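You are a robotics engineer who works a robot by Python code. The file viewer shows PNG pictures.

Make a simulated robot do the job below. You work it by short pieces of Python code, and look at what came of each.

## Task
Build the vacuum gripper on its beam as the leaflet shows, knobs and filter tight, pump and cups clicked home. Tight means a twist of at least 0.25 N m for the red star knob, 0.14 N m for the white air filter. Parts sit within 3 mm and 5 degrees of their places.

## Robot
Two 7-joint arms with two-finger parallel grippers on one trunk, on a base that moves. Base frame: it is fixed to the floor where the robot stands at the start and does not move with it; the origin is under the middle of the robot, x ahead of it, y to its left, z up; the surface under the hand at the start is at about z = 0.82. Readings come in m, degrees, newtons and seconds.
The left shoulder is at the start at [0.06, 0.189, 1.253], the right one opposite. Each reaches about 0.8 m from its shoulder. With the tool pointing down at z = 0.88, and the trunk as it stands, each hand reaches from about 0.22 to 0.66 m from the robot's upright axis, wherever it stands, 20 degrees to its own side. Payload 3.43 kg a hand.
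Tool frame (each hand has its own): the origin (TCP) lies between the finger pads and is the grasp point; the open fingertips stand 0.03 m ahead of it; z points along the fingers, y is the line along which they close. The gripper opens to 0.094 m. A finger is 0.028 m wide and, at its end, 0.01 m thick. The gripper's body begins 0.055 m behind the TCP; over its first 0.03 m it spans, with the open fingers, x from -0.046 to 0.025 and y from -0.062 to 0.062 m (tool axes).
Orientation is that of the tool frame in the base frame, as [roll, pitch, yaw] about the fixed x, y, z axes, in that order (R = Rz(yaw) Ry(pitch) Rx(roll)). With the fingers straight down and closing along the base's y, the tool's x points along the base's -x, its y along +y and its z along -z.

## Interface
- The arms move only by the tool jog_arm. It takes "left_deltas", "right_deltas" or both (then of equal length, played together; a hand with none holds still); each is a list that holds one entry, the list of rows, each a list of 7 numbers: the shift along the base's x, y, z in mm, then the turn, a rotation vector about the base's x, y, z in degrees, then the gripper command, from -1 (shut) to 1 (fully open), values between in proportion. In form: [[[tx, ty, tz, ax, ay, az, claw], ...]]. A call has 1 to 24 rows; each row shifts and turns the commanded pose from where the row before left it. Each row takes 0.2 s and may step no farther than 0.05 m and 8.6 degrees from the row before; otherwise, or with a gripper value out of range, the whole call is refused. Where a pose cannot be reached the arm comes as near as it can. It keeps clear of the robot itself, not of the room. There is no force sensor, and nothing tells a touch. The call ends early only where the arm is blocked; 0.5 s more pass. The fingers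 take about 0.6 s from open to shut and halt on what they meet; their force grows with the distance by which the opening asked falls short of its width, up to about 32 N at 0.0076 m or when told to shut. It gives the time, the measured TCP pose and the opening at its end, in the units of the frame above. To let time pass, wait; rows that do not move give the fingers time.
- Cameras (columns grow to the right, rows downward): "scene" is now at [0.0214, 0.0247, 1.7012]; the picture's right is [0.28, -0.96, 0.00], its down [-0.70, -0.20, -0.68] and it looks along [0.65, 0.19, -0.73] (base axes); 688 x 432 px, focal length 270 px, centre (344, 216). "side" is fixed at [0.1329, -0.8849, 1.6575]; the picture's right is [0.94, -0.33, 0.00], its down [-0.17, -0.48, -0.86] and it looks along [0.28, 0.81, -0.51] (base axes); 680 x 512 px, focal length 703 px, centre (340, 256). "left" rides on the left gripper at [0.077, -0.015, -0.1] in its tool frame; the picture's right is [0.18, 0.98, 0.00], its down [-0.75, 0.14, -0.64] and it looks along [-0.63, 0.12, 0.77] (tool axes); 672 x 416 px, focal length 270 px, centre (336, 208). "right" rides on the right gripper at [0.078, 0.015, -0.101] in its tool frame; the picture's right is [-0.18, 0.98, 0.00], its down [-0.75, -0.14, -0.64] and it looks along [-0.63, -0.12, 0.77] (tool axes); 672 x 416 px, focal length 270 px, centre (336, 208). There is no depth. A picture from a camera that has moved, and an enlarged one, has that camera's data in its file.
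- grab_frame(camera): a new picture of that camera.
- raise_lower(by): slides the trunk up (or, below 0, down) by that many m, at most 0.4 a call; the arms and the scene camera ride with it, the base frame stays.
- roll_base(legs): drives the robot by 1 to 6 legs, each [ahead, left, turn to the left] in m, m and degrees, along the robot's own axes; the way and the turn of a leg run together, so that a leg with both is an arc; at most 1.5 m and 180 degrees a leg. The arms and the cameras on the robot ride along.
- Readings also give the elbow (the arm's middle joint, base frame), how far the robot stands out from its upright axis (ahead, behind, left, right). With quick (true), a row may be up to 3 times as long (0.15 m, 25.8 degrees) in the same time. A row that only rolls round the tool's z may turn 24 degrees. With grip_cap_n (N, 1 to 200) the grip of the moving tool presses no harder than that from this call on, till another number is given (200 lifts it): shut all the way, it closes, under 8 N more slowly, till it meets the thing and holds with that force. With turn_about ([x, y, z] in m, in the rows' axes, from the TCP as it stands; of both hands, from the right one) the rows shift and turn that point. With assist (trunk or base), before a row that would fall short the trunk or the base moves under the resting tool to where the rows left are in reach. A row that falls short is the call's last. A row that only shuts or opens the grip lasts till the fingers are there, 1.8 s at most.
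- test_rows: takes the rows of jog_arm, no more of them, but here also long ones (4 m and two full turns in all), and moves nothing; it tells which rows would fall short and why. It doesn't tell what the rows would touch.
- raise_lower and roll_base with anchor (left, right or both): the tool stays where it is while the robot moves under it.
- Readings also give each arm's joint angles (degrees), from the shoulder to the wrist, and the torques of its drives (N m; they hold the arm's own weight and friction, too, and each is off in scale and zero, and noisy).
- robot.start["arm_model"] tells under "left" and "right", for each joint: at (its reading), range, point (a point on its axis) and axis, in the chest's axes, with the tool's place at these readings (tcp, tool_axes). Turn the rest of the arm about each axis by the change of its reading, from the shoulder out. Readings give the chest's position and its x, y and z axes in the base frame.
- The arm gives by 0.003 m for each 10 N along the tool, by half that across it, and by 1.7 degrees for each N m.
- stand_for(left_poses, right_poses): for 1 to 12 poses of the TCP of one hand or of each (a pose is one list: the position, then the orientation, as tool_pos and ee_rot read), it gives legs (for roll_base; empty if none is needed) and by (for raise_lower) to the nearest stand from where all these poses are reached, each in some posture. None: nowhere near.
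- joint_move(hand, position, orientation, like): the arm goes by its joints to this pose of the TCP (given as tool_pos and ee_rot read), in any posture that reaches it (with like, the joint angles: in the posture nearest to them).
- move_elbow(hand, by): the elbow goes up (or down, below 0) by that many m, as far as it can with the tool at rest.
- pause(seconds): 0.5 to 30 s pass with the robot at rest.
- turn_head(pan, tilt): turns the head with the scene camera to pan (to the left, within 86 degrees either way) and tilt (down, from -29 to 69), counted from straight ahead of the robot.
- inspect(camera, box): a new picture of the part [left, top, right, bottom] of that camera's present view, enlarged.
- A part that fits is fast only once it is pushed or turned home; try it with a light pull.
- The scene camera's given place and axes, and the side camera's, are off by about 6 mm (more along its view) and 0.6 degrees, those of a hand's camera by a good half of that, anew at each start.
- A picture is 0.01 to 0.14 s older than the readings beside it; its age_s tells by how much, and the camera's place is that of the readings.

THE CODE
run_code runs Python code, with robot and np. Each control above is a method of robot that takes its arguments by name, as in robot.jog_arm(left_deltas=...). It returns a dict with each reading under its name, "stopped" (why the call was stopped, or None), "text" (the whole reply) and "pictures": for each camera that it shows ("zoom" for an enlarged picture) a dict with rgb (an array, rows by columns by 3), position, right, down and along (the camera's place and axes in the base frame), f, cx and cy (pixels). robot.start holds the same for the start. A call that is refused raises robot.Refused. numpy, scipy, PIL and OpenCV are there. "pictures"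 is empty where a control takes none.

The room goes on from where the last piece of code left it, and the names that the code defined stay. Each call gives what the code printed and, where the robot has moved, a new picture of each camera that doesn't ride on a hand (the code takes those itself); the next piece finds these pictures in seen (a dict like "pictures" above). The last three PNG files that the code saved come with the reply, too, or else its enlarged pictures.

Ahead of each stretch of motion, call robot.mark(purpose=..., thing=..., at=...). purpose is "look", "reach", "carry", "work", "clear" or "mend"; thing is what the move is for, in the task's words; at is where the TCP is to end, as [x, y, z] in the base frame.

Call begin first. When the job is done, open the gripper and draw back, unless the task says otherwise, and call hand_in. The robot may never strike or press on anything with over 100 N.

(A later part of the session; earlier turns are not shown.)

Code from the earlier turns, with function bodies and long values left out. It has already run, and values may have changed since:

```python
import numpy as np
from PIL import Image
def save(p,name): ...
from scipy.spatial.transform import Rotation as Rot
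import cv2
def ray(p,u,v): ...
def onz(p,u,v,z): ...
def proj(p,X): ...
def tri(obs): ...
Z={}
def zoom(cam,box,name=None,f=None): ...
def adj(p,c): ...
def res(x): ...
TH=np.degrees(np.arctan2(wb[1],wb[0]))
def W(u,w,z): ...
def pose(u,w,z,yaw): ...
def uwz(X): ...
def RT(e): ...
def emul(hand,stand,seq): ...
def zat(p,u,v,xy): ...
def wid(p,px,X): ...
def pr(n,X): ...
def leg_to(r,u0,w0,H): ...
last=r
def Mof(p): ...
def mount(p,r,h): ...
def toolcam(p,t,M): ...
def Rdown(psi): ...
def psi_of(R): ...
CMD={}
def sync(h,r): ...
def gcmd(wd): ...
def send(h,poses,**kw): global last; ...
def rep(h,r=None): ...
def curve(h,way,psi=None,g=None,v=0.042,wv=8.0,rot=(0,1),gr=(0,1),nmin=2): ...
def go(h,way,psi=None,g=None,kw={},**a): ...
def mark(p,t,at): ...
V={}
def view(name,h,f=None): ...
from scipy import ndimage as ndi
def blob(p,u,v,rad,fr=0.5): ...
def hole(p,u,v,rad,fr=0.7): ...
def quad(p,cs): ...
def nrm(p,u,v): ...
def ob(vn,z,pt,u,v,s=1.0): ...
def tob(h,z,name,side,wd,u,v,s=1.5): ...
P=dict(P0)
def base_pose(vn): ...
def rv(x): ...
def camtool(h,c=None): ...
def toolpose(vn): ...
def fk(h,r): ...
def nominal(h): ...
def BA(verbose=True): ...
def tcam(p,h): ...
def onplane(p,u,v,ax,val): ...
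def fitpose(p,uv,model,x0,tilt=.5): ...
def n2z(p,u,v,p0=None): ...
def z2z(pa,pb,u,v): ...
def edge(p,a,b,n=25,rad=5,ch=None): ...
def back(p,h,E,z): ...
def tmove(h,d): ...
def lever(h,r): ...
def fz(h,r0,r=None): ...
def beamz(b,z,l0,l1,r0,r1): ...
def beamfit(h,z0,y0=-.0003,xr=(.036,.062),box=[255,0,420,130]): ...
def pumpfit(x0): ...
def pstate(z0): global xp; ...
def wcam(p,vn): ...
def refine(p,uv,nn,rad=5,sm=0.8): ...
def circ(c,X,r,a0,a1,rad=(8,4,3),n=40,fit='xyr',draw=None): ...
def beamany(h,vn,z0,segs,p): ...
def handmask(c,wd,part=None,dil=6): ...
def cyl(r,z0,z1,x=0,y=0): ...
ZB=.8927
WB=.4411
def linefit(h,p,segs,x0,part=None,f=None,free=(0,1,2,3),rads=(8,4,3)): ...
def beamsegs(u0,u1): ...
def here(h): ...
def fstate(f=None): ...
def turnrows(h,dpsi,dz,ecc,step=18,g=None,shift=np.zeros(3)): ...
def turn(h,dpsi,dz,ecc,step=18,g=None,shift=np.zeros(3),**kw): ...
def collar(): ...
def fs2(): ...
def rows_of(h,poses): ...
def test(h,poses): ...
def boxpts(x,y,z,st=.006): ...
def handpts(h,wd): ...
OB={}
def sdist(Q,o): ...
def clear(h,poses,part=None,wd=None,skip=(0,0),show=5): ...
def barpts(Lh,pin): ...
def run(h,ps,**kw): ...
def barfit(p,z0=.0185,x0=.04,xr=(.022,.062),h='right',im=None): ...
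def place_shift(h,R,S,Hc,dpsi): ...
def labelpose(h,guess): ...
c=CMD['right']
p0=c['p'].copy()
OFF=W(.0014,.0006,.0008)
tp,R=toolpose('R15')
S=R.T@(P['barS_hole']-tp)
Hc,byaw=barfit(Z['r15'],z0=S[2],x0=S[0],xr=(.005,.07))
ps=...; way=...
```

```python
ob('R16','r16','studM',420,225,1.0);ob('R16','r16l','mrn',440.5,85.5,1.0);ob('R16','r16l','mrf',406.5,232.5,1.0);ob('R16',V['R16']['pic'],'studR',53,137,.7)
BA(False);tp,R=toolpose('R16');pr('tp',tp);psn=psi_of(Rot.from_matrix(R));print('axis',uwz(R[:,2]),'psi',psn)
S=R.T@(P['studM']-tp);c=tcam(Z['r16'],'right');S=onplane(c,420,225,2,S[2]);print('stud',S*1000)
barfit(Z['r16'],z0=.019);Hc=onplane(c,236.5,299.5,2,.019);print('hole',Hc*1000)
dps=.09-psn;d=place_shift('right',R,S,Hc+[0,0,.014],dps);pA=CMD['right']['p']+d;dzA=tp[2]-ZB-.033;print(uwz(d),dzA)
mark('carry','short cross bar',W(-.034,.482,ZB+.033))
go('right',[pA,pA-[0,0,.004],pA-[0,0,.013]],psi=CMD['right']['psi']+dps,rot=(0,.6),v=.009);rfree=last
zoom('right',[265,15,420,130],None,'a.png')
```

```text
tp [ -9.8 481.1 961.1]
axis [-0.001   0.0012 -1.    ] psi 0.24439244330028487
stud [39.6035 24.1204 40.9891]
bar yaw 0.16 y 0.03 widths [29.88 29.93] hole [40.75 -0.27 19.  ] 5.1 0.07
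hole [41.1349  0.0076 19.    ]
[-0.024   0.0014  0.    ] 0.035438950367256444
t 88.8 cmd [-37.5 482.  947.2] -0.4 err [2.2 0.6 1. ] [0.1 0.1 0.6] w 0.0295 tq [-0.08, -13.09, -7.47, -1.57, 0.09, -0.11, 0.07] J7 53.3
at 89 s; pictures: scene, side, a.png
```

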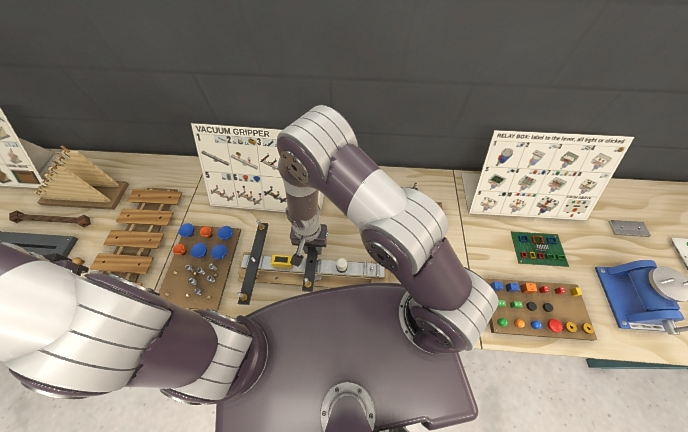

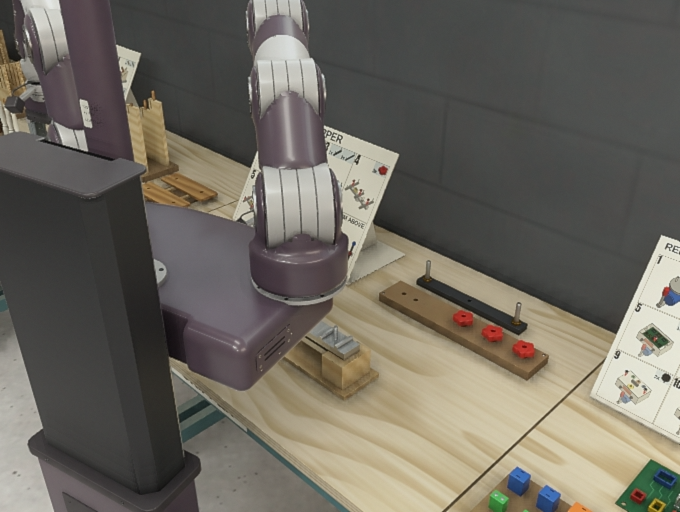

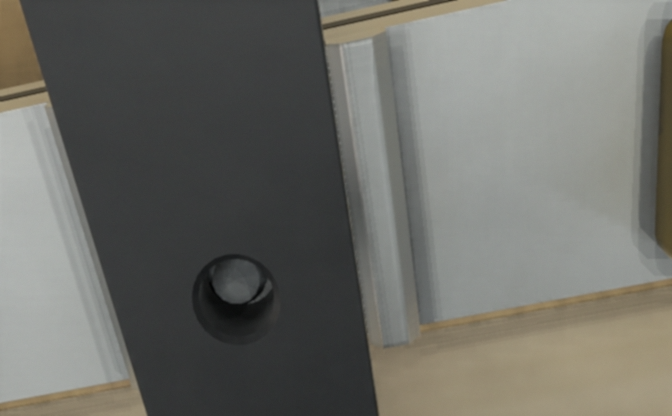

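```python
go('right',[pA-[0,0,dzA+.0008]],v=.008);print(fz('right',rfree))
p=zoom('right',[265,15,420,130],'r17','a.png')
x,n,q=linefit('right',p,beamsegs(-.09,-.06),here('right'),None,None,free=(1,2));print(x,n,q,(x[2]-.033-ZB)*1000)
OB.update(barM=('b',-.049,-.019,.355,.527,ZB,ZB+.014),M1=('c',-.034,.373,.005,ZB,.955),M2=('c',-.034,.509,.005,ZB,.955))
```

```text
t 89.9 cmd [-37.5 482.  924. ] -0.4 err [2.6 0.8 2.2] [0.  0.1 0.6] w 0.0295 tq [0.28, -11.45, -7.17, -1.82, 0.1, -0.13, 0.06] J7 52.8
[ 4.7  1.3 -3.6]
[-0.0361  0.4838  0.9209 -0.3544] 28 0.9 -4.797868107748848
at 90 s; pictures: scene, side, a.png
```

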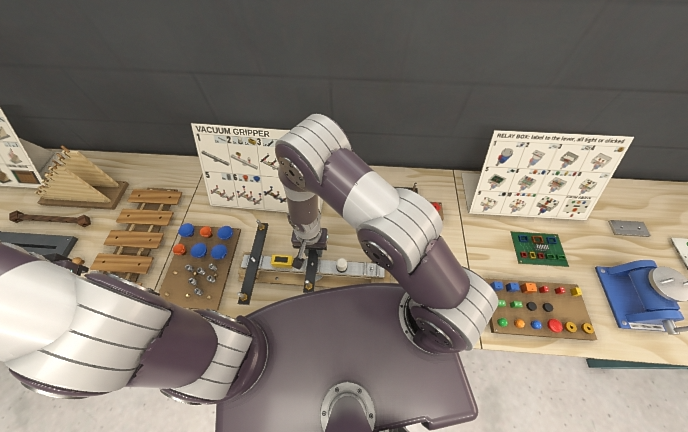

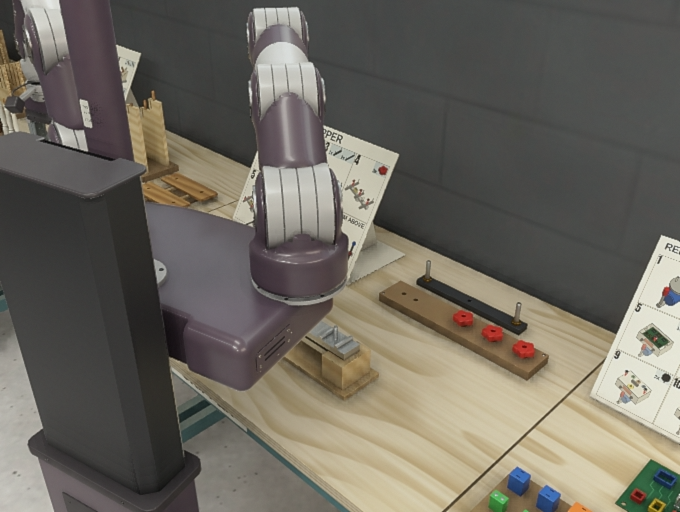

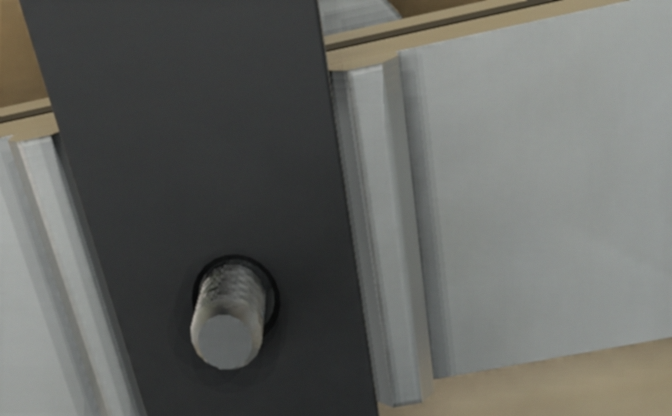

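```python
c=CMD['right'];p0=c['p'].copy();OFF=W(.002,.0006,.0008)
mark('clear','short cross bar',p0+[0,0,.06])
send('right',[(p0+[0,0,.0008],c['psi'],gcmd(.044))])
mark('reach','long cross bar',W(.231,.7868,.8505))
way=[p0+[0,0,.11],W(.08,.6,1.02),W(.21,.77,.99),W(.231,.7868,.925)-OFF]
ps=curve('right',way,psi=-90,rot=(.2,.92));b=clear('right',ps,wd=.044,skip=(1,0),show=6)
if min(v[0] for v in b.values())>.005:
    run('right',ps)
    view('R18','right','a.png');zoom('right',[265,15,420,130],'r18','b.png');zoom('scene',[230,215,390,315],None,'c.png')
```

```text
clear [('barM', np.float64(5.5), 1), ('beam', np.float64(11.2), 1), ('M2', np.float64(12.0), 4), ('pump', np.float64(24.8), 1), ('sM', np.float64(30.3), 1), ('filt', np.float64(43.6), 2)]
t 96.0 cmd [229.  786.2 924.2] -90.0 err [ 0.2 -0.1  0.8] [ 0.2  -0.2   0.05] w 0.044 tq [0.69, -16.31, -9.86, -3.69, 0.06, -0.03, 0.08] J7 91.9
at 96 s; pictures: scene, side, a.png, b.png, c.png
```

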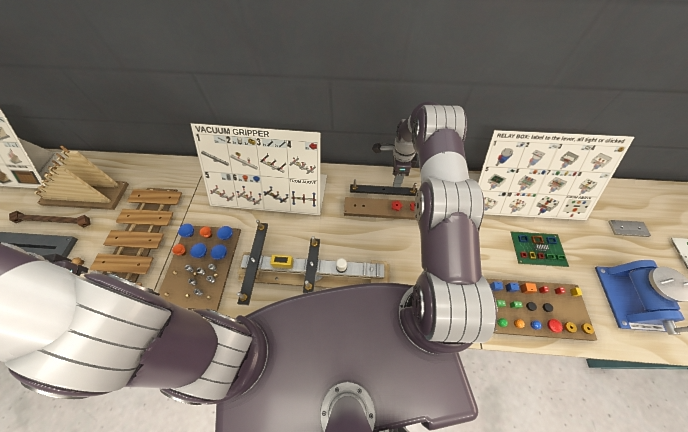

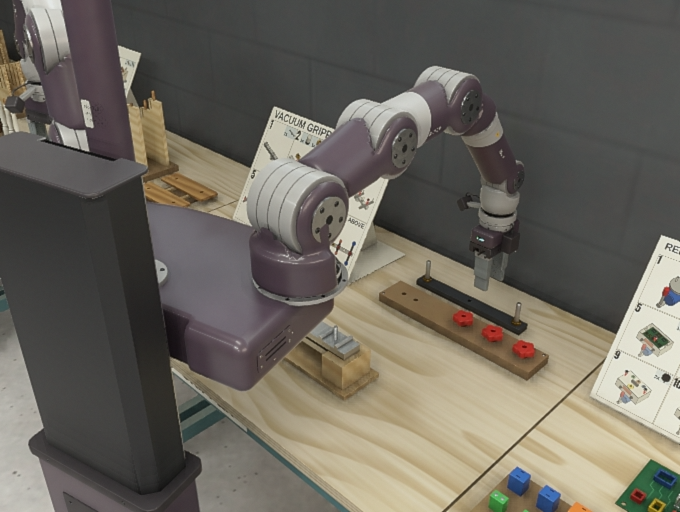

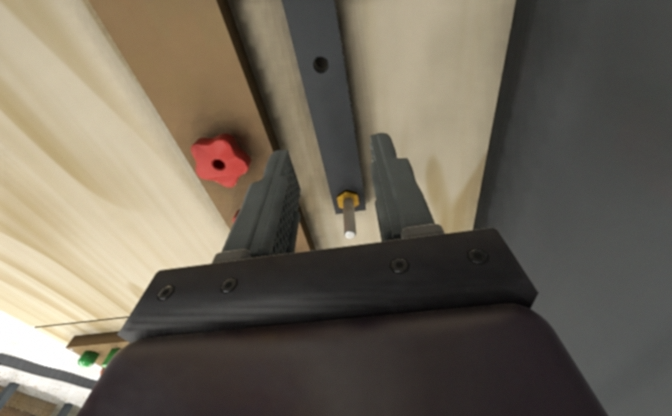

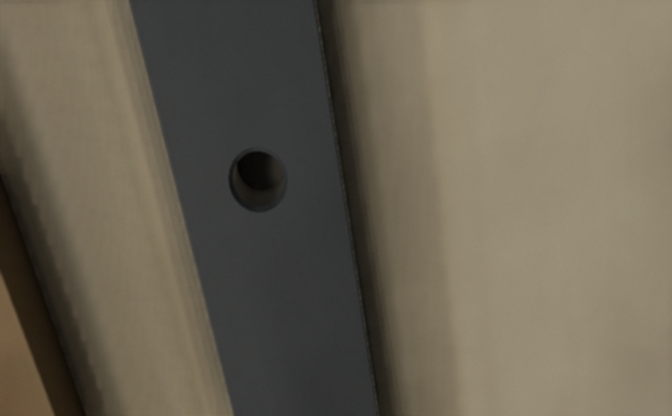

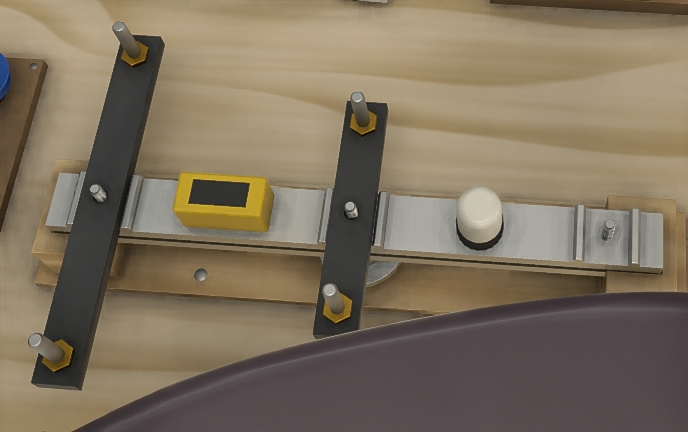

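```python
kz=zoom('right',[170,115,282,200],'r18k')
ob('R18','r18','barB_hole',258,180,1.0);ob('R18',V['R18']['pic'],'B_pin2',349.7,234.5,.6);ob('R18','r18k','k1',*hole(kz,*n2z(kz,218.5,165),45,.5),3)
BA(False);tp,R=toolpose('R18');pr('tp',tp);S=R.T@(P['barB_hole']-tp);print(S*1000)
Hc,byaw=barfit(Z['r18'],z0=S[2],x0=S[0],xr=(.005,.07))
if abs(Hc[0]-S[0])<.001 and abs(byaw)<1:
    d=R@S-R@[.04,0,.019];tgt=CMD['right']['p']+d;ps_=CMD['right']['psi']-byaw
    go('right',[tgt+[0,0,.05],tgt],psi=ps_,rot=(0,.4),v=.022)
    send('right',[(tgt,ps_,-1)]);rep('right')
    for k in('B1','B2','barB'): OB.pop(k)
    top=W(.146+.022,.4815,.961)-OFF
    way=[tgt+[0,0,.11],W(.215,.62,.985),top+W(.005,.02,.03),top]
    ps=curve('right',way,psi=-.3,rot=(.2,.9));b=clear('right',ps,barpts(.13,.112),.03,skip=(2,0),show=8);test('right',ps)
```

```text
tp [229.5 787.1 924.5]
[38.8802 -0.9853 92.9073]
bar yaw -0.06 y -0.82 widths [30.06 30.17] hole [38.45 -0.98 92.91] 5.04 0.09
t 97.4 cmd [230.3 785.5 850.3] -89.9 err [ 0.5 -0.1  0.6] [ 0.1  -0.2  -0.01] w 0.044 tq [-0.05, -16.79, -9.43, -3.59, 0.08, -0.15, 0.08] J7 91.8
t 98.4 cmd [230.3 785.5 850.3] -89.9 err [0.6 0.2 0.9] [ 0.1  -0.2  -0.01] w 0.0298 tq [0.32, -17.05, -10.16, -4.0, -0.02, -0.12, 0.0] J7 91.8
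clear [('sR', np.float64(8.9), 21), ('table', np.float64(13.3), 2), ('tray', np.float64(24.0), 2), ('k1', np.float64(32.6), 2), ('beam', np.float64(35.8), 21), ('filt', np.float64(42.5), 13), ('k2', np.float64(44.0), 4), ('k3', np.float64(61.0), 4)]
22 every row is in reach
at 98 s; pictures: scene, side, 232_zoom.png
```

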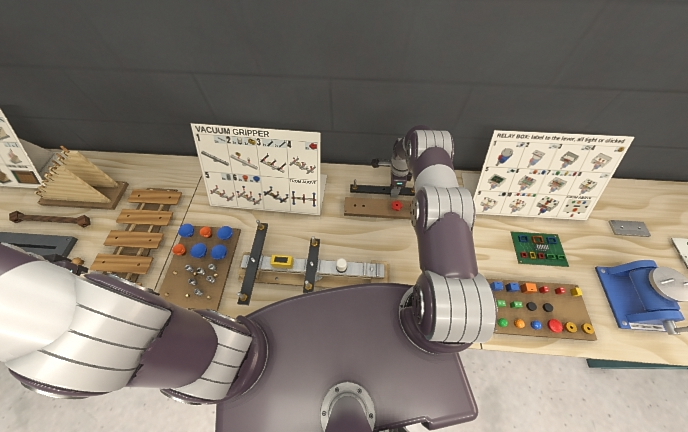

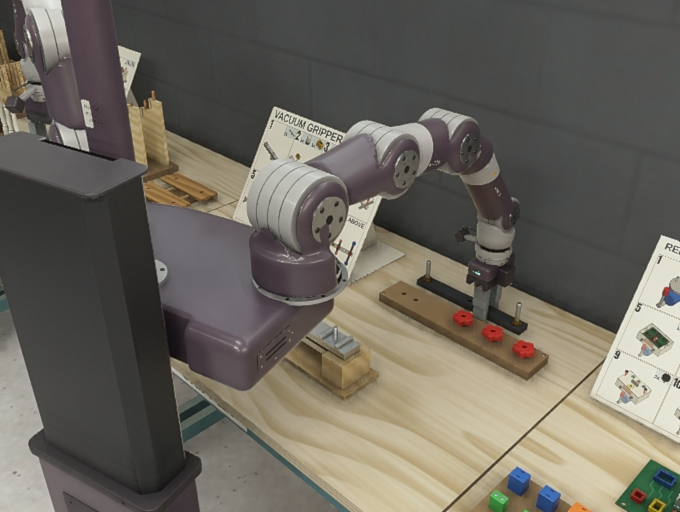

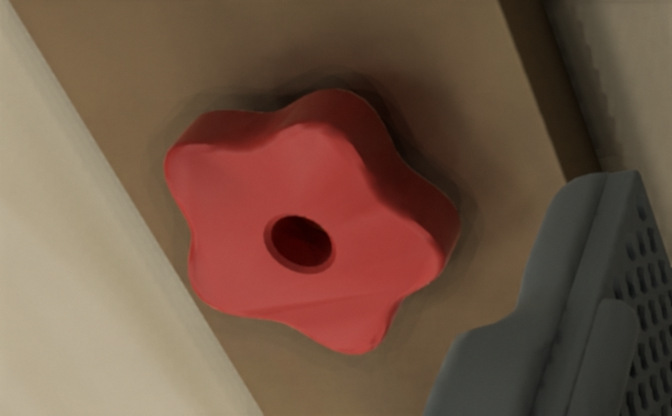

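```python
mark('carry','long cross bar',W(.146,.482,ZB+.033))
run('right',ps)
view('R19','right','a.png');zoom('right',[265,15,420,130],'r19','b.png');zoom('side',[285,300,399,412],None,'c.png')
```

```text
t 103.2 cmd [166.  480.9 960.2] -0.3 err [3.3 0.3 0.9] [ 0.1  -0.    0.15] w 0.0298 tq [0.43, -10.06, -5.81, 0.8, -0.01, 0.04, 0.09] J7 20.8
at 103 s; pictures: scene, side, a.png, b.png, c.png
```

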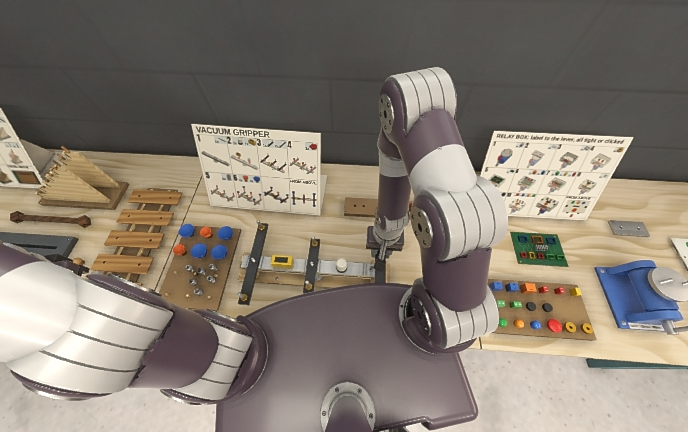

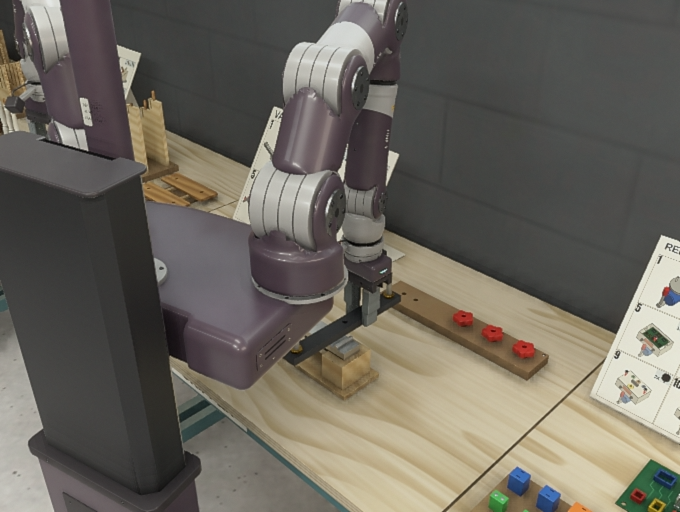

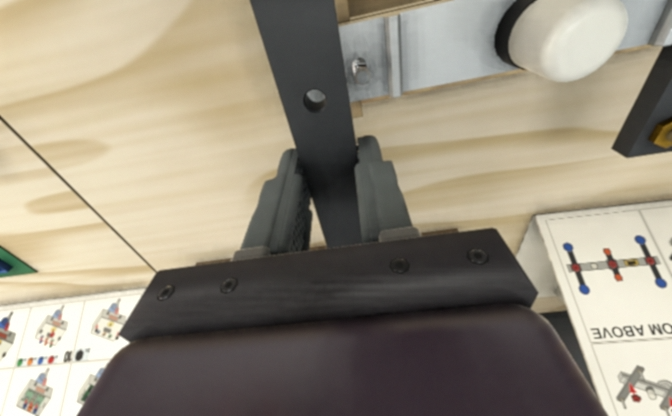

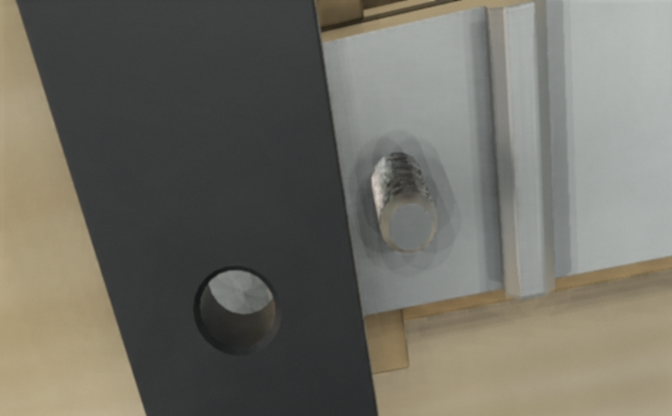

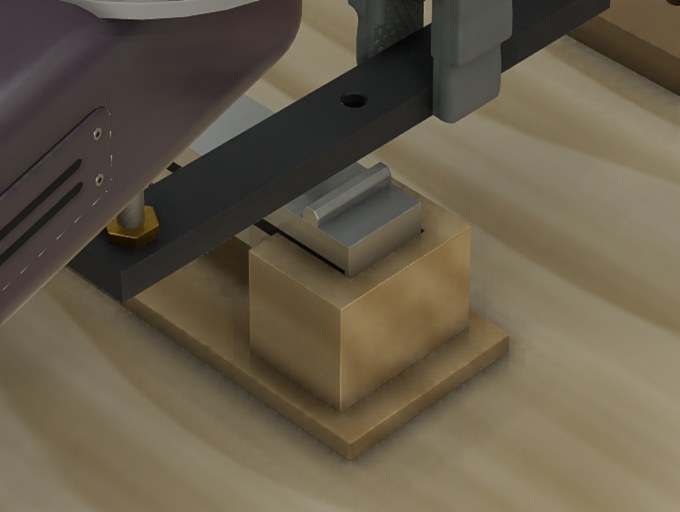

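```python
ob('R19','r19','studR',410,227.5,1.0)
BA(False);tp,R=toolpose('R19');pr('tp',tp);psn=psi_of(Rot.from_matrix(R));print('axis',uwz(R[:,2]),'psi',psn)
x,n,q=linefit('right',Z['r19'],beamsegs(.098,.118),np.r_[uwz(tp),psn],None,None,free=(1,2),rads=(4,3));print(x,n,q)
S=R.T@(P['studR']-tp);c=tcam(Z['r19'],'right');S=onplane(c,410,227.5,2,S[2]);print('stud',S*1000)
_,byaw=barfit(Z['r19'],z0=.0188);Hc=onplane(c,238,310.5,2,.0188);print('hole',Hc*1000)
dps=.09-psn+byaw;d=place_shift('right',R,S,Hc+[0,0,.014],dps);pA=CMD['right']['p']+d;dzA=tp[2]-ZB-.033;print(uwz(d),dzA,dps)
go('right',[pA,pA-[0,0,.004],pA-[0,0,.013]],psi=CMD['right']['psi']+dps,rot=(0,.6),v=.009);rfree=last
zoom('right',[265,15,420,130],None,'a.png')
```

```text
tp [168.8 481.  960.4]
axis [-0.0002  0.0024 -1.    ] psi -0.17074025098563084
[ 0.1688  0.481   0.9604 -0.1707] 9 1.0
stud [39.6773 22.7093 40.3337]
bar yaw -0.10 y -0.12 widths [29.83 29.89] hole [39.99 -0.09 18.8 ] 4.58 0.02
hole [39.8551 -0.0792 18.8   ]
[-0.0229  0.0003  0.    ] 0.03465180905960355 0.1642508147672168
t 104.9 cmd [143.1 481.2 947.2] -0.1 err [1.7 1.2 0.8] [-0.    0.2   0.38] w 0.0298 tq [0.54, -9.65, -6.57, -0.72, -0.07, -0.19, 0.13] J7 26.4
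at 105 s; pictures: scene, side, a.png
```

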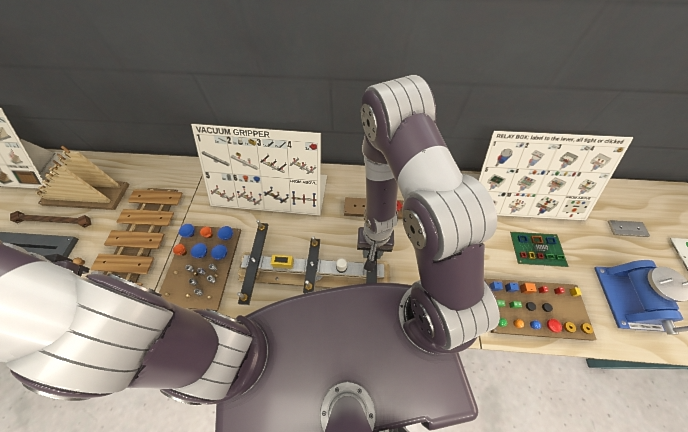

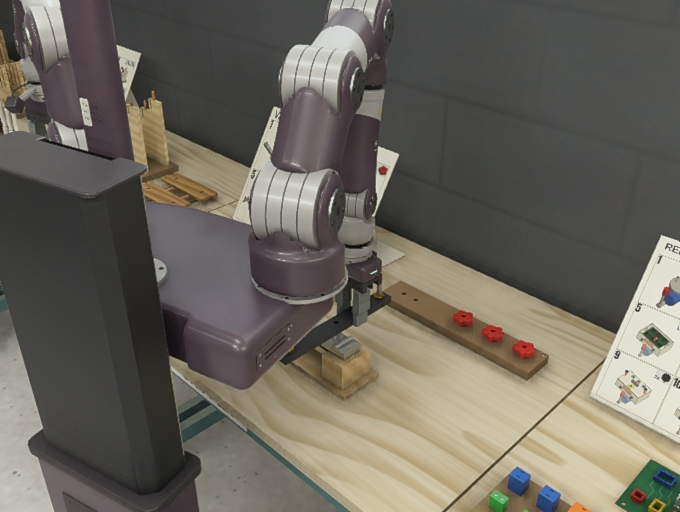

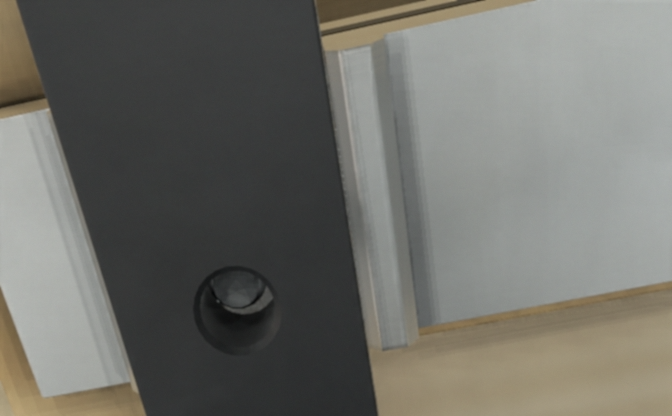

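```python
go('right',[pA-[0,0,dzA+.0012]],v=.008);print(fz('right',rfree))
p=zoom('right',[265,15,420,130],'r20','a.png');zoom('side',[285,300,399,412],None,'c.png')
OB.update(barR=('b',.131,.161,.311,.571,ZB,ZB+.014),R1=('c',.146,.329,.005,ZB,.955),R2=('c',.146,.553,.005,ZB,.955))
def redmask(p):
    g=p['rgb'].astype(float);return ndi.binary_fill_holes(ndi.binary_opening((g[...,0]>1.9*g[...,1])&(g[...,0]>1.8*g[...,2])&(g[...,0]>45),iterations=2))
def outline(c,X,rmax=.03):
    """radius of the red outline around X in X's z-plane (right on the side away from the camera)"""
    m=ndi.gaussian_filter(redmask(c).astype(float),.7);a=np.radians(np.arange(0,360,3));rs=np.linspace(.009,rmax,211);out=[]
    for t in a:
        uv=proj(c,X+rs[:,None]*[np.cos(t),np.sin(t),0])-.5;v=ndi.map_coordinates(m,[uv[:,1],uv[:,0]],order=1,cval=1);i=np.argmax(v<.5);out.append(rs[i] if v[i]<.5 else np.nan)
    return a,np.array(out)
import matplotlib;matplotlib.use('Agg');import matplotlib.pyplot as plt
plt.figure(figsize=(9,5))
for z,vn,k in[('r10k','R10','k2'),('r10k','R10','k3'),('r18k','R18','k1'),('r6k','R6','k1')]:
    c=wcam(Z[z],vn);a,r_=outline(c,P[k]);az=np.arctan2(*(P[k]-c['position'])[[1,0]]);plt.plot((np.degrees(a)-(TH-90))%360,r_*1000,'.',label=k+' far %d'%((np.degrees(az)-(TH-90))%360))
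plt.legend();plt.grid();plt.savefig('b.png')
```

```text
t 106.0 cmd [143.1 481.2 924.3] -0.1 err [1.6 0.5 0.9] [-0.    0.2   0.38] w 0.0298 tq [-0.22, -10.94, -6.46, 0.75, 0.13, -0.04, 0.03] J7 26.1
[ -5.6   0.9 -46.9]
Traceback (most recent call last):
  File "code67", line 13, in <module>
    import matplotlib;matplotlib.use('Agg');import matplotlib.pyplot as plt
    ^^^^^^^^^^^^^^^^^
ModuleNotFoundError: No module named 'matplotlib'
at 106 s; pictures: scene, side, a.png, c.png
```

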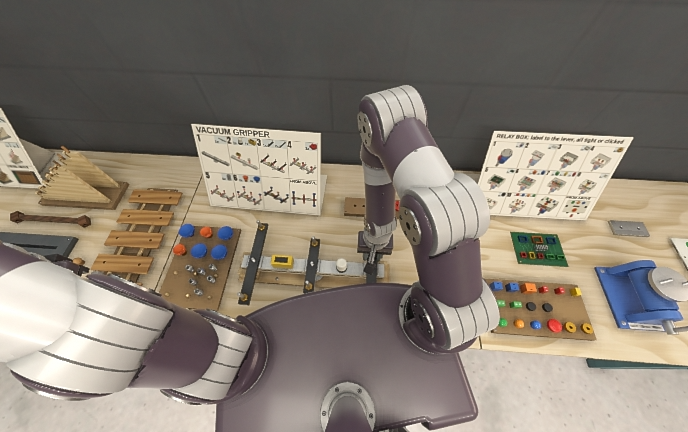

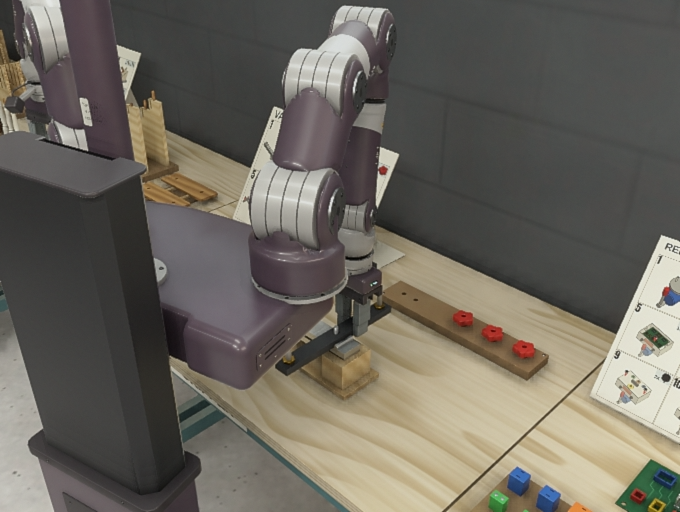

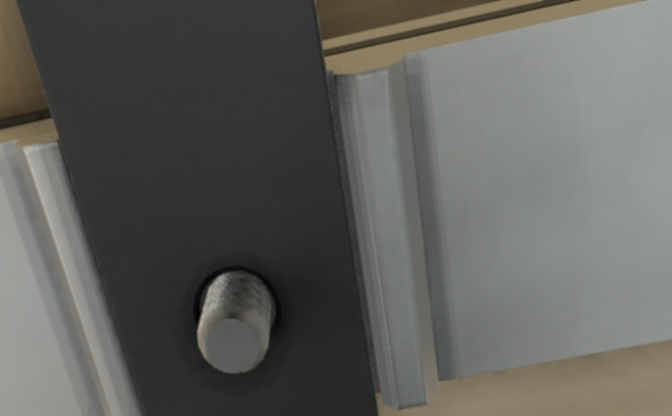

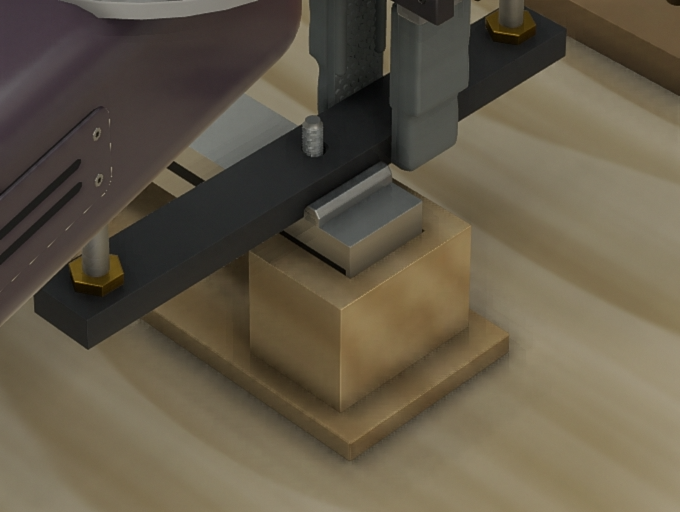

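```python
KPH={}
for z,vn,k in[('r10k','R10','k2'),('r10k','R10','k3'),('r18k','R18','k1'),('r6k','R6','k1')]:
    c=wcam(Z[z],vn);a,r_=outline(c,P[k]);az=np.arctan2(*(P[k]-c['position'])[[1,0]]);m=(np.cos(a-az)>-.1)&np.isfinite(r_)
    ab=a-np.radians(TH-90);A=np.c_[np.ones_like(a),np.cos(5*ab),np.sin(5*ab)][m];co=np.linalg.lstsq(A,r_[m]*1000,rcond=None)[0];ph=np.degrees(np.arctan2(co[2],co[1]))/5
    KPH[k]=ph;print(k,'mean',co[0].round(2),'amp',np.hypot(*co[1:]).round(2),'lobe at',ph.round(1),'res',np.std(A@co-r_[m]*1000).round(2),'max,min',r_[m].max(),r_[m].min())
    if k=='k2':
        an=((np.degrees(ab[m])-ph+36)%72-36);o=np.argsort(np.abs(an));print(np.round(np.c_[np.abs(an[o]),r_[m][o]*1000][::4],1).tolist())
zoom('side',[440,295,554,381],'dk','a.png')
```

```text
k2 mean 18.33 amp 2.27 lobe at 0.3 res 0.17 max,min 0.020999999999999998 0.015899999999999997
[[1.1, 20.5], [1.9, 20.5], [4.1, 20.3], [7.1, 20.0], [7.9, 19.8], [10.9, 19.6], [13.9, 18.9], [16.1, 18.8], [19.1, 18.0], [19.9, 18.0], [22.9, 17.2], [25.9, 17.0], [28.1, 16.7], [31.1, 16.4], [31.9, 16.4], [34.1, 16.2]]
k3 mean 18.09 amp 2.17 lobe at 0.5 res 0.33 max,min 0.020699999999999996 0.0155
k1 mean 18.1 amp 2.24 lobe at 0.6 res 0.26 max,min 0.0206 0.0156
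k1 mean 18.08 amp 2.23 lobe at -1.1 res 0.37 max,min 0.020699999999999996 0.0156
at 106 s; pictures: a.png
```

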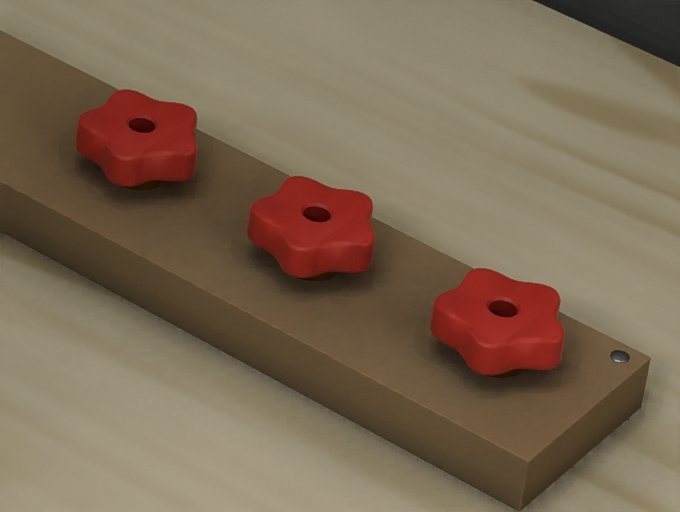

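```python
c=CMD['right'];p0=c['p'].copy();OFF=W(.0012,.0006,.0007)
mark('clear','long cross bar',p0+[0,0,.06])
send('right',[(p0+[0,0,.0005],c['psi'],gcmd(.044))])
def knob_tcp(k,psi,ey,z): 
    X=P[k]-Rdown(psi).apply([0,ey,0]);X[2]=z;return X
mark('reach','red star knob',knob_tcp('k1',144,.0015,.8732))
top=knob_tcp('k1',144,.0015,.925)-OFF
way=[p0+[0,0,.11],W(.2,.58,1.02),top+[0,0,.05],top]
ps=curve('right',way,psi=144,rot=(.12,.97),g=gcmd(.054),gr=(.4,.8),wv=8.4);b=clear('right',ps,skip=(1,0),show=6);test('right',ps[:24]);print(len(ps))
```

```text
clear [('barR', np.float64(5.3), 1), ('beam', np.float64(8.5), 1), ('sR', np.float64(28.7), 1), ('R2', np.float64(34.6), 1), ('k1', np.float64(38.0), 27), ('k2', np.float64(39.4), 27)]
24 every row is in reach
28
at 107 s; pictures: scene, side
```

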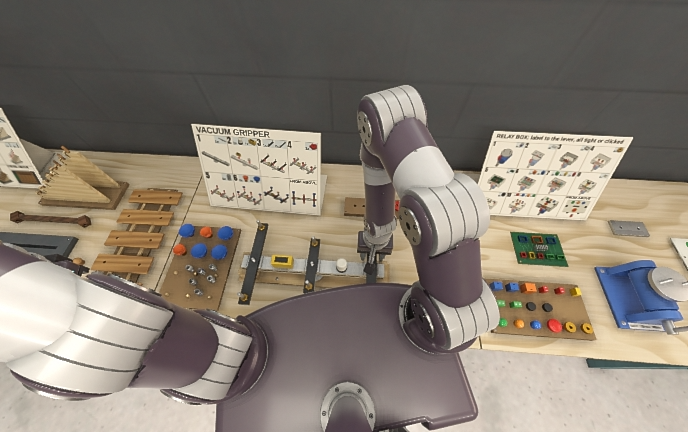

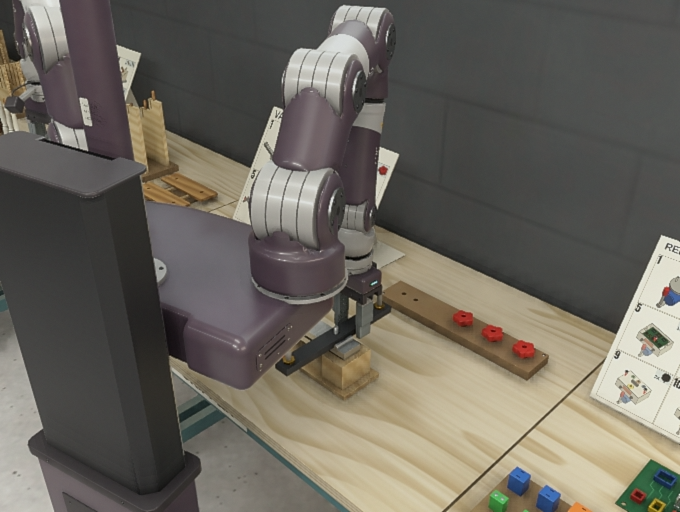

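```python
mark('reach','red star knob',knob_tcp('k1',108,-.0015,.8732))
top=knob_tcp('k1',108,-.0015,.925)-OFF
way=[p0+[0,0,.10],W(.2,.58,1.01),top+[0,0,.05],top]
ps=curve('right',way,psi=108,rot=(.12,.97),g=gcmd(.054),gr=(.4,.8),wv=8.4);b=clear('right',ps,skip=(1,0),show=6);print(len(ps))
if min(v[0] for v in b.values())>.004 and len(ps)<=24:
    run('right',ps)
    view('R21','right','a.png');zoom('right',[265,55,400,160],'r21','b.png');zoom('scene',[230,215,410,330],None,'c.png')
```

```text
clear [('barR', np.float64(5.3), 1), ('beam', np.float64(9.7), 1), ('R2', np.float64(27.3), 10), ('sR', np.float64(29.1), 1), ('k1', np.float64(38.0), 20), ('filt', np.float64(40.2), 1)]
21
t 111.3 cmd [234.8 699.9 924.3] 108.0 err [1.6 2.5 0.9] [-0.06 -0.13  0.35] w 0.0535 tq [0.08, -14.89, -8.22, -2.39, 0.0, -0.19, 0.11] J7 -106.9
at 111 s; pictures: scene, side, a.png, b.png, c.png
```

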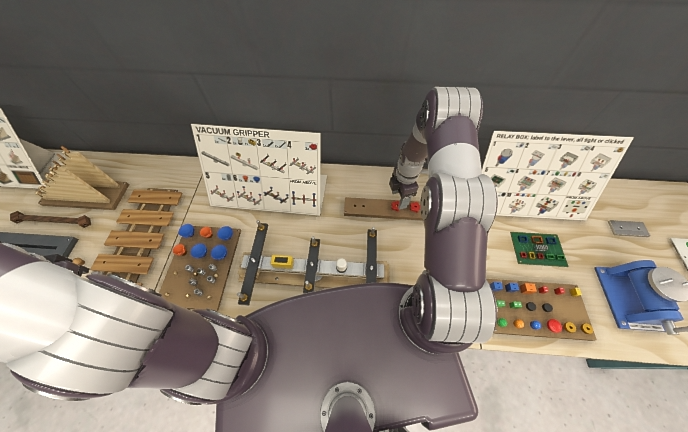

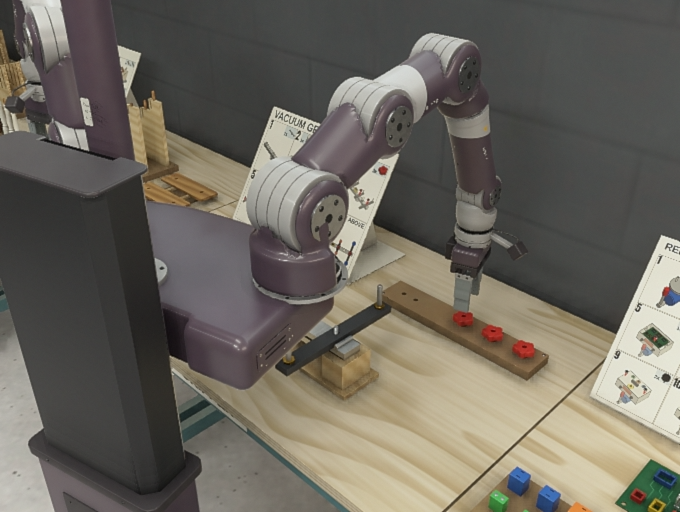

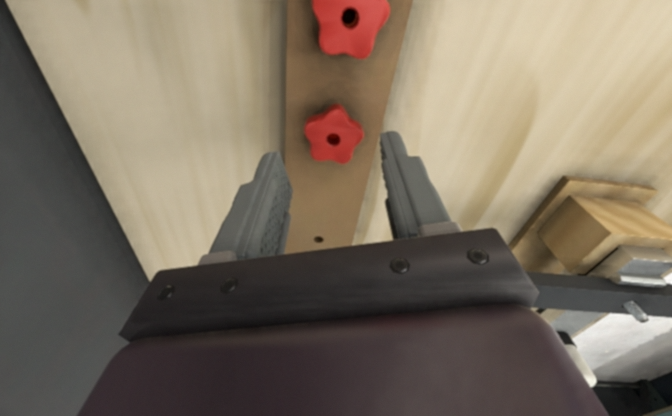

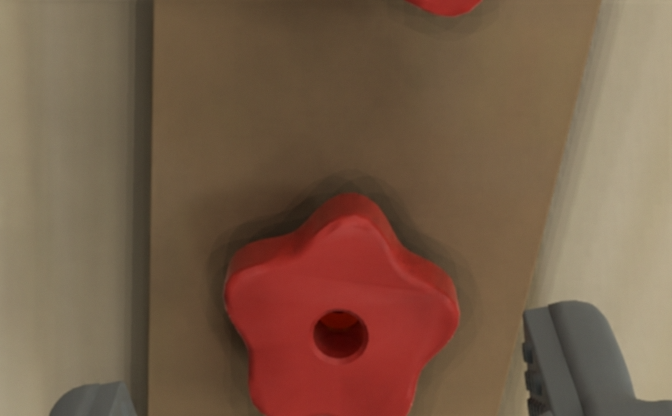

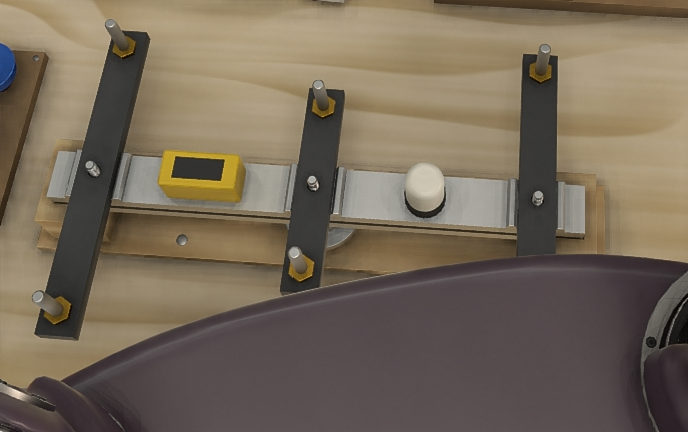

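```python
ob('R21','r21','k1',341,336,1.0);ob('R21',V['R21']['pic'],'k2',350.2,17.8,.6)
BA(False);tp,R=toolpose('R21');pr('tp',tp);S=R.T@(P['k1']-tp);print(S*1000)
d=R@S-R@[0,-.0015,.016];tgt=CMD['right']['p']+d
go('right',[tgt+[0,0,.03],tgt],psi=107.8,v=.018)
send('right',[(tgt,107.8,-1)]);rep('right')
view('R22','right');zoom('right',[265,110,400,220],'r22','a.png')
```

```text
tp [237.9 702.4 925.1]
[-2.6234 -0.298  67.4788]
t 112.6 cmd [232.7 697.9 872.8] 107.8 err [2.8 1.7 0.6] [-0.06 -0.13  0.55] w 0.0535 tq [0.37, -14.51, -8.28, -2.2, 0.1, -0.11, 0.06] J7 -106.6
t 113.8 cmd [232.7 697.9 872.8] 107.8 err [2.8 1.8 1. ] [-0.16 -0.16  0.35] w 0.0361 tq [0.2, -14.58, -8.19, -2.33, 0.04, -0.06, 0.07] J7 -106.0
at 114 s; pictures: scene, side, a.png
```

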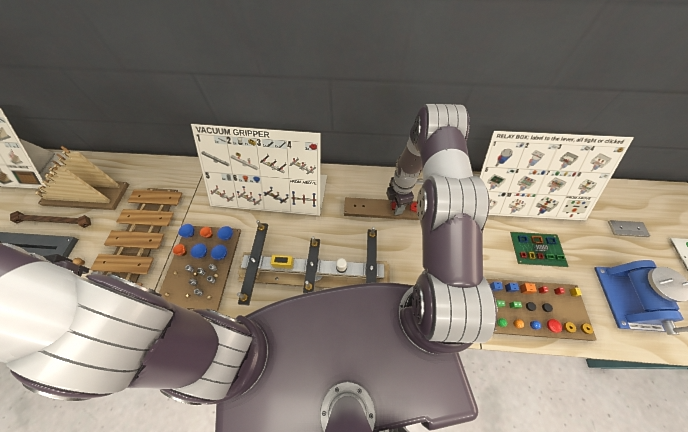

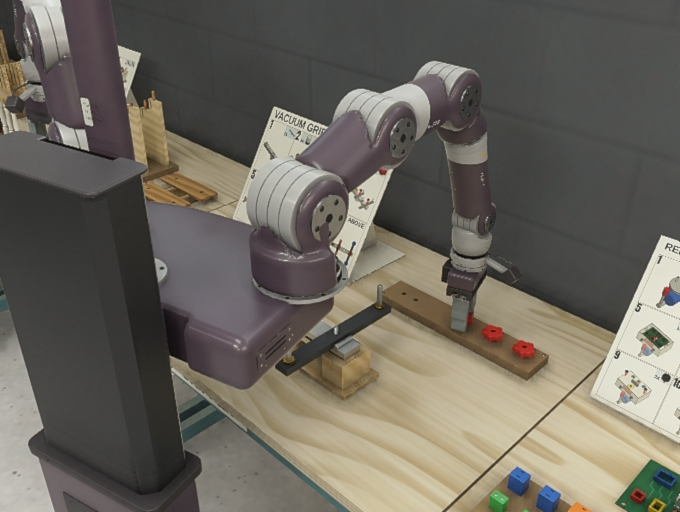

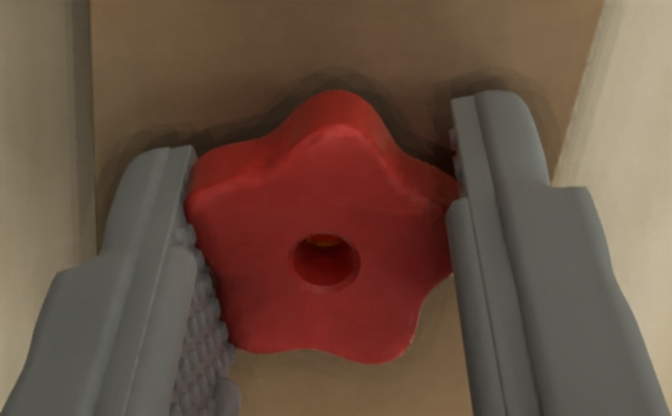

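```python
KH=onplane(tcam(Z['r22'],'right'),324.5,263.5,2,.016);print(KH*1000)
OB.pop('k1');OFF=W(.002,.001,.0008)
def over(k,psi,e,z):
    X=P[k]-Rdown(psi).apply([e[0],e[1],0]);X[2]=z;return X
mark('carry','red star knob',over('studL',228,KH,.949))
top=over('studL',228,KH,.989)-OFF;KP=boxpts((-.021,.021),(-.021,.021),(.016,.036))
way=[tgt+[0,0,.11],W(.1,.58,1.03),W(-.17,.45,1.03),top]
ps=curve('right',way,psi=228,rot=(.05,.97),wv=8.4);b=clear('right',ps,KP,wd=.037,skip=(2,0),show=6);test('right',ps[:24]);print(len(ps))
if min(v[0] for v in b.values())>.006 and len(ps)<=24:
    run('right',ps)
    view('R23','right','a.png');zoom('right',[265,90,400,220],'r23','b.png');zoom('left',[0,20,170,170],'l23','c.png')
```

```text
[-0.3322 -1.8679 16.    ]
clear [('tray', np.float64(19.4), 2), ('k2', np.float64(25.7), 2), ('sL', np.float64(32.8), 21), ('R2', np.float64(35.8), 8), ('pump', np.float64(37.2), 20), ('table', np.float64(38.9), 2)]
22 every row is in reach
22
t 118.7 cmd [-215.3  441.8  988.2] 228.0 err [2.3 1.9 0.7] [-0.13 -0.15  0.25] w 0.0361 tq [-0.4, -15.06, -9.61, -4.3, 0.01, -0.01, 0.15] J7 -158.8
at 119 s; pictures: scene, side, a.png, b.png, c.png
```

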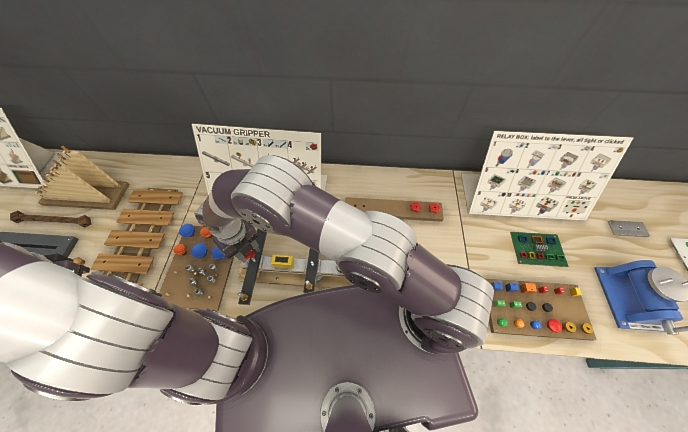

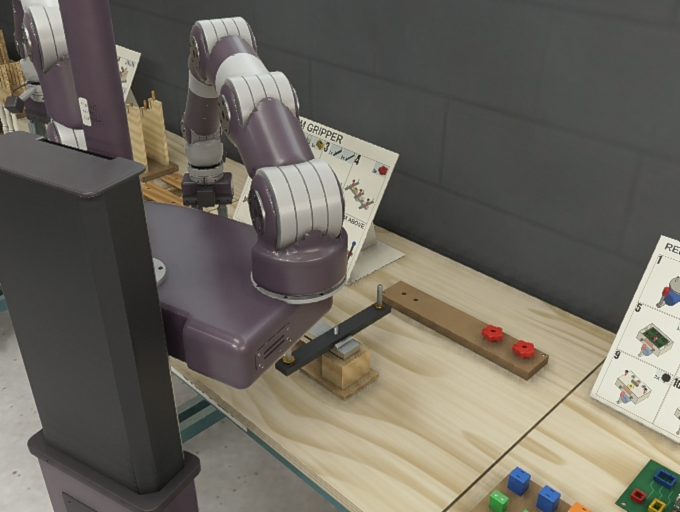

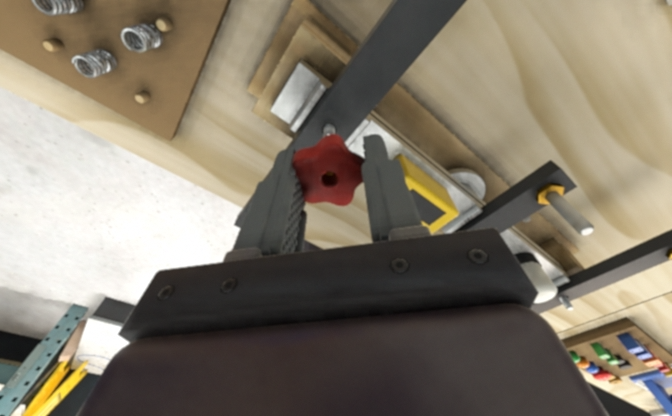

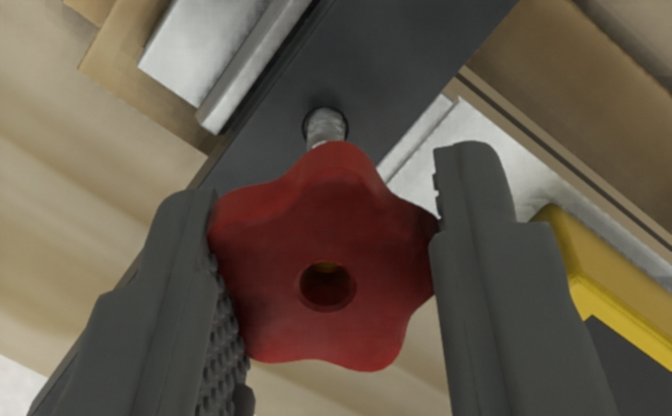

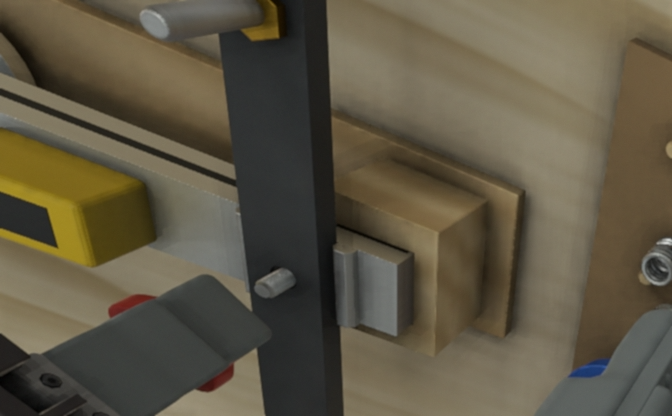

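```python
a=zoom('right',[274,95,386,164],'r23n');im=a['rgb'].copy();c=tcam(a,'right')
b=zoom('right',[500,150,620,240],'r23m','b.png')
for z in(.081,.0823,.0835): print(circ(c,[-.001,-.002,z],.0053,-80,90,(7,3,2),draw=im if z==.0823 else None))
Image.fromarray(cv2.resize(im[130:290,230:430],None,fx=3,fy=3,interpolation=cv2.INTER_CUBIC)).save('a.png')
p=zoom('right',[230,0,480,150],'r23w')
ZT=ZB+.014
segs=[((-.2139+s*.015,.47,ZT),(-.2139+s*.015,.53,ZT)) for s in(-1,1)]+[((-.2139+.015,.41,ZT),(-.2139+.015,.47,ZT))]+beamsegs(-.254,-.24)[:1]+[((-.2555,WB-.018,ZB),(-.2555,WB+.018,ZB))]+[((-.188,WB+.02,ZB),(-.158,WB+.02,ZB))]
x,n,q=linefit('right',p,segs,here('right'),cyl(.022,.016,.03),'c.png',free=(0,1,2),rads=(5,3,2));print(x,n,q)
```

```text
(array([-0.0016, -0.0023,  0.081 ]), np.float64(0.005067069530235199), 0.11204874612996728)
(array([-0.0021, -0.0022,  0.0823]), np.float64(0.005303855836373361), 0.06963957666312244)
(array([-0.0021, -0.0022,  0.0835]), np.float64(0.005221914473681899), 0.08177089464022486)
[ -0.2136   0.4447   0.9901 228.    ] 139 0.823943661971831
at 119 s; pictures: b.png, a.png, c.png
```

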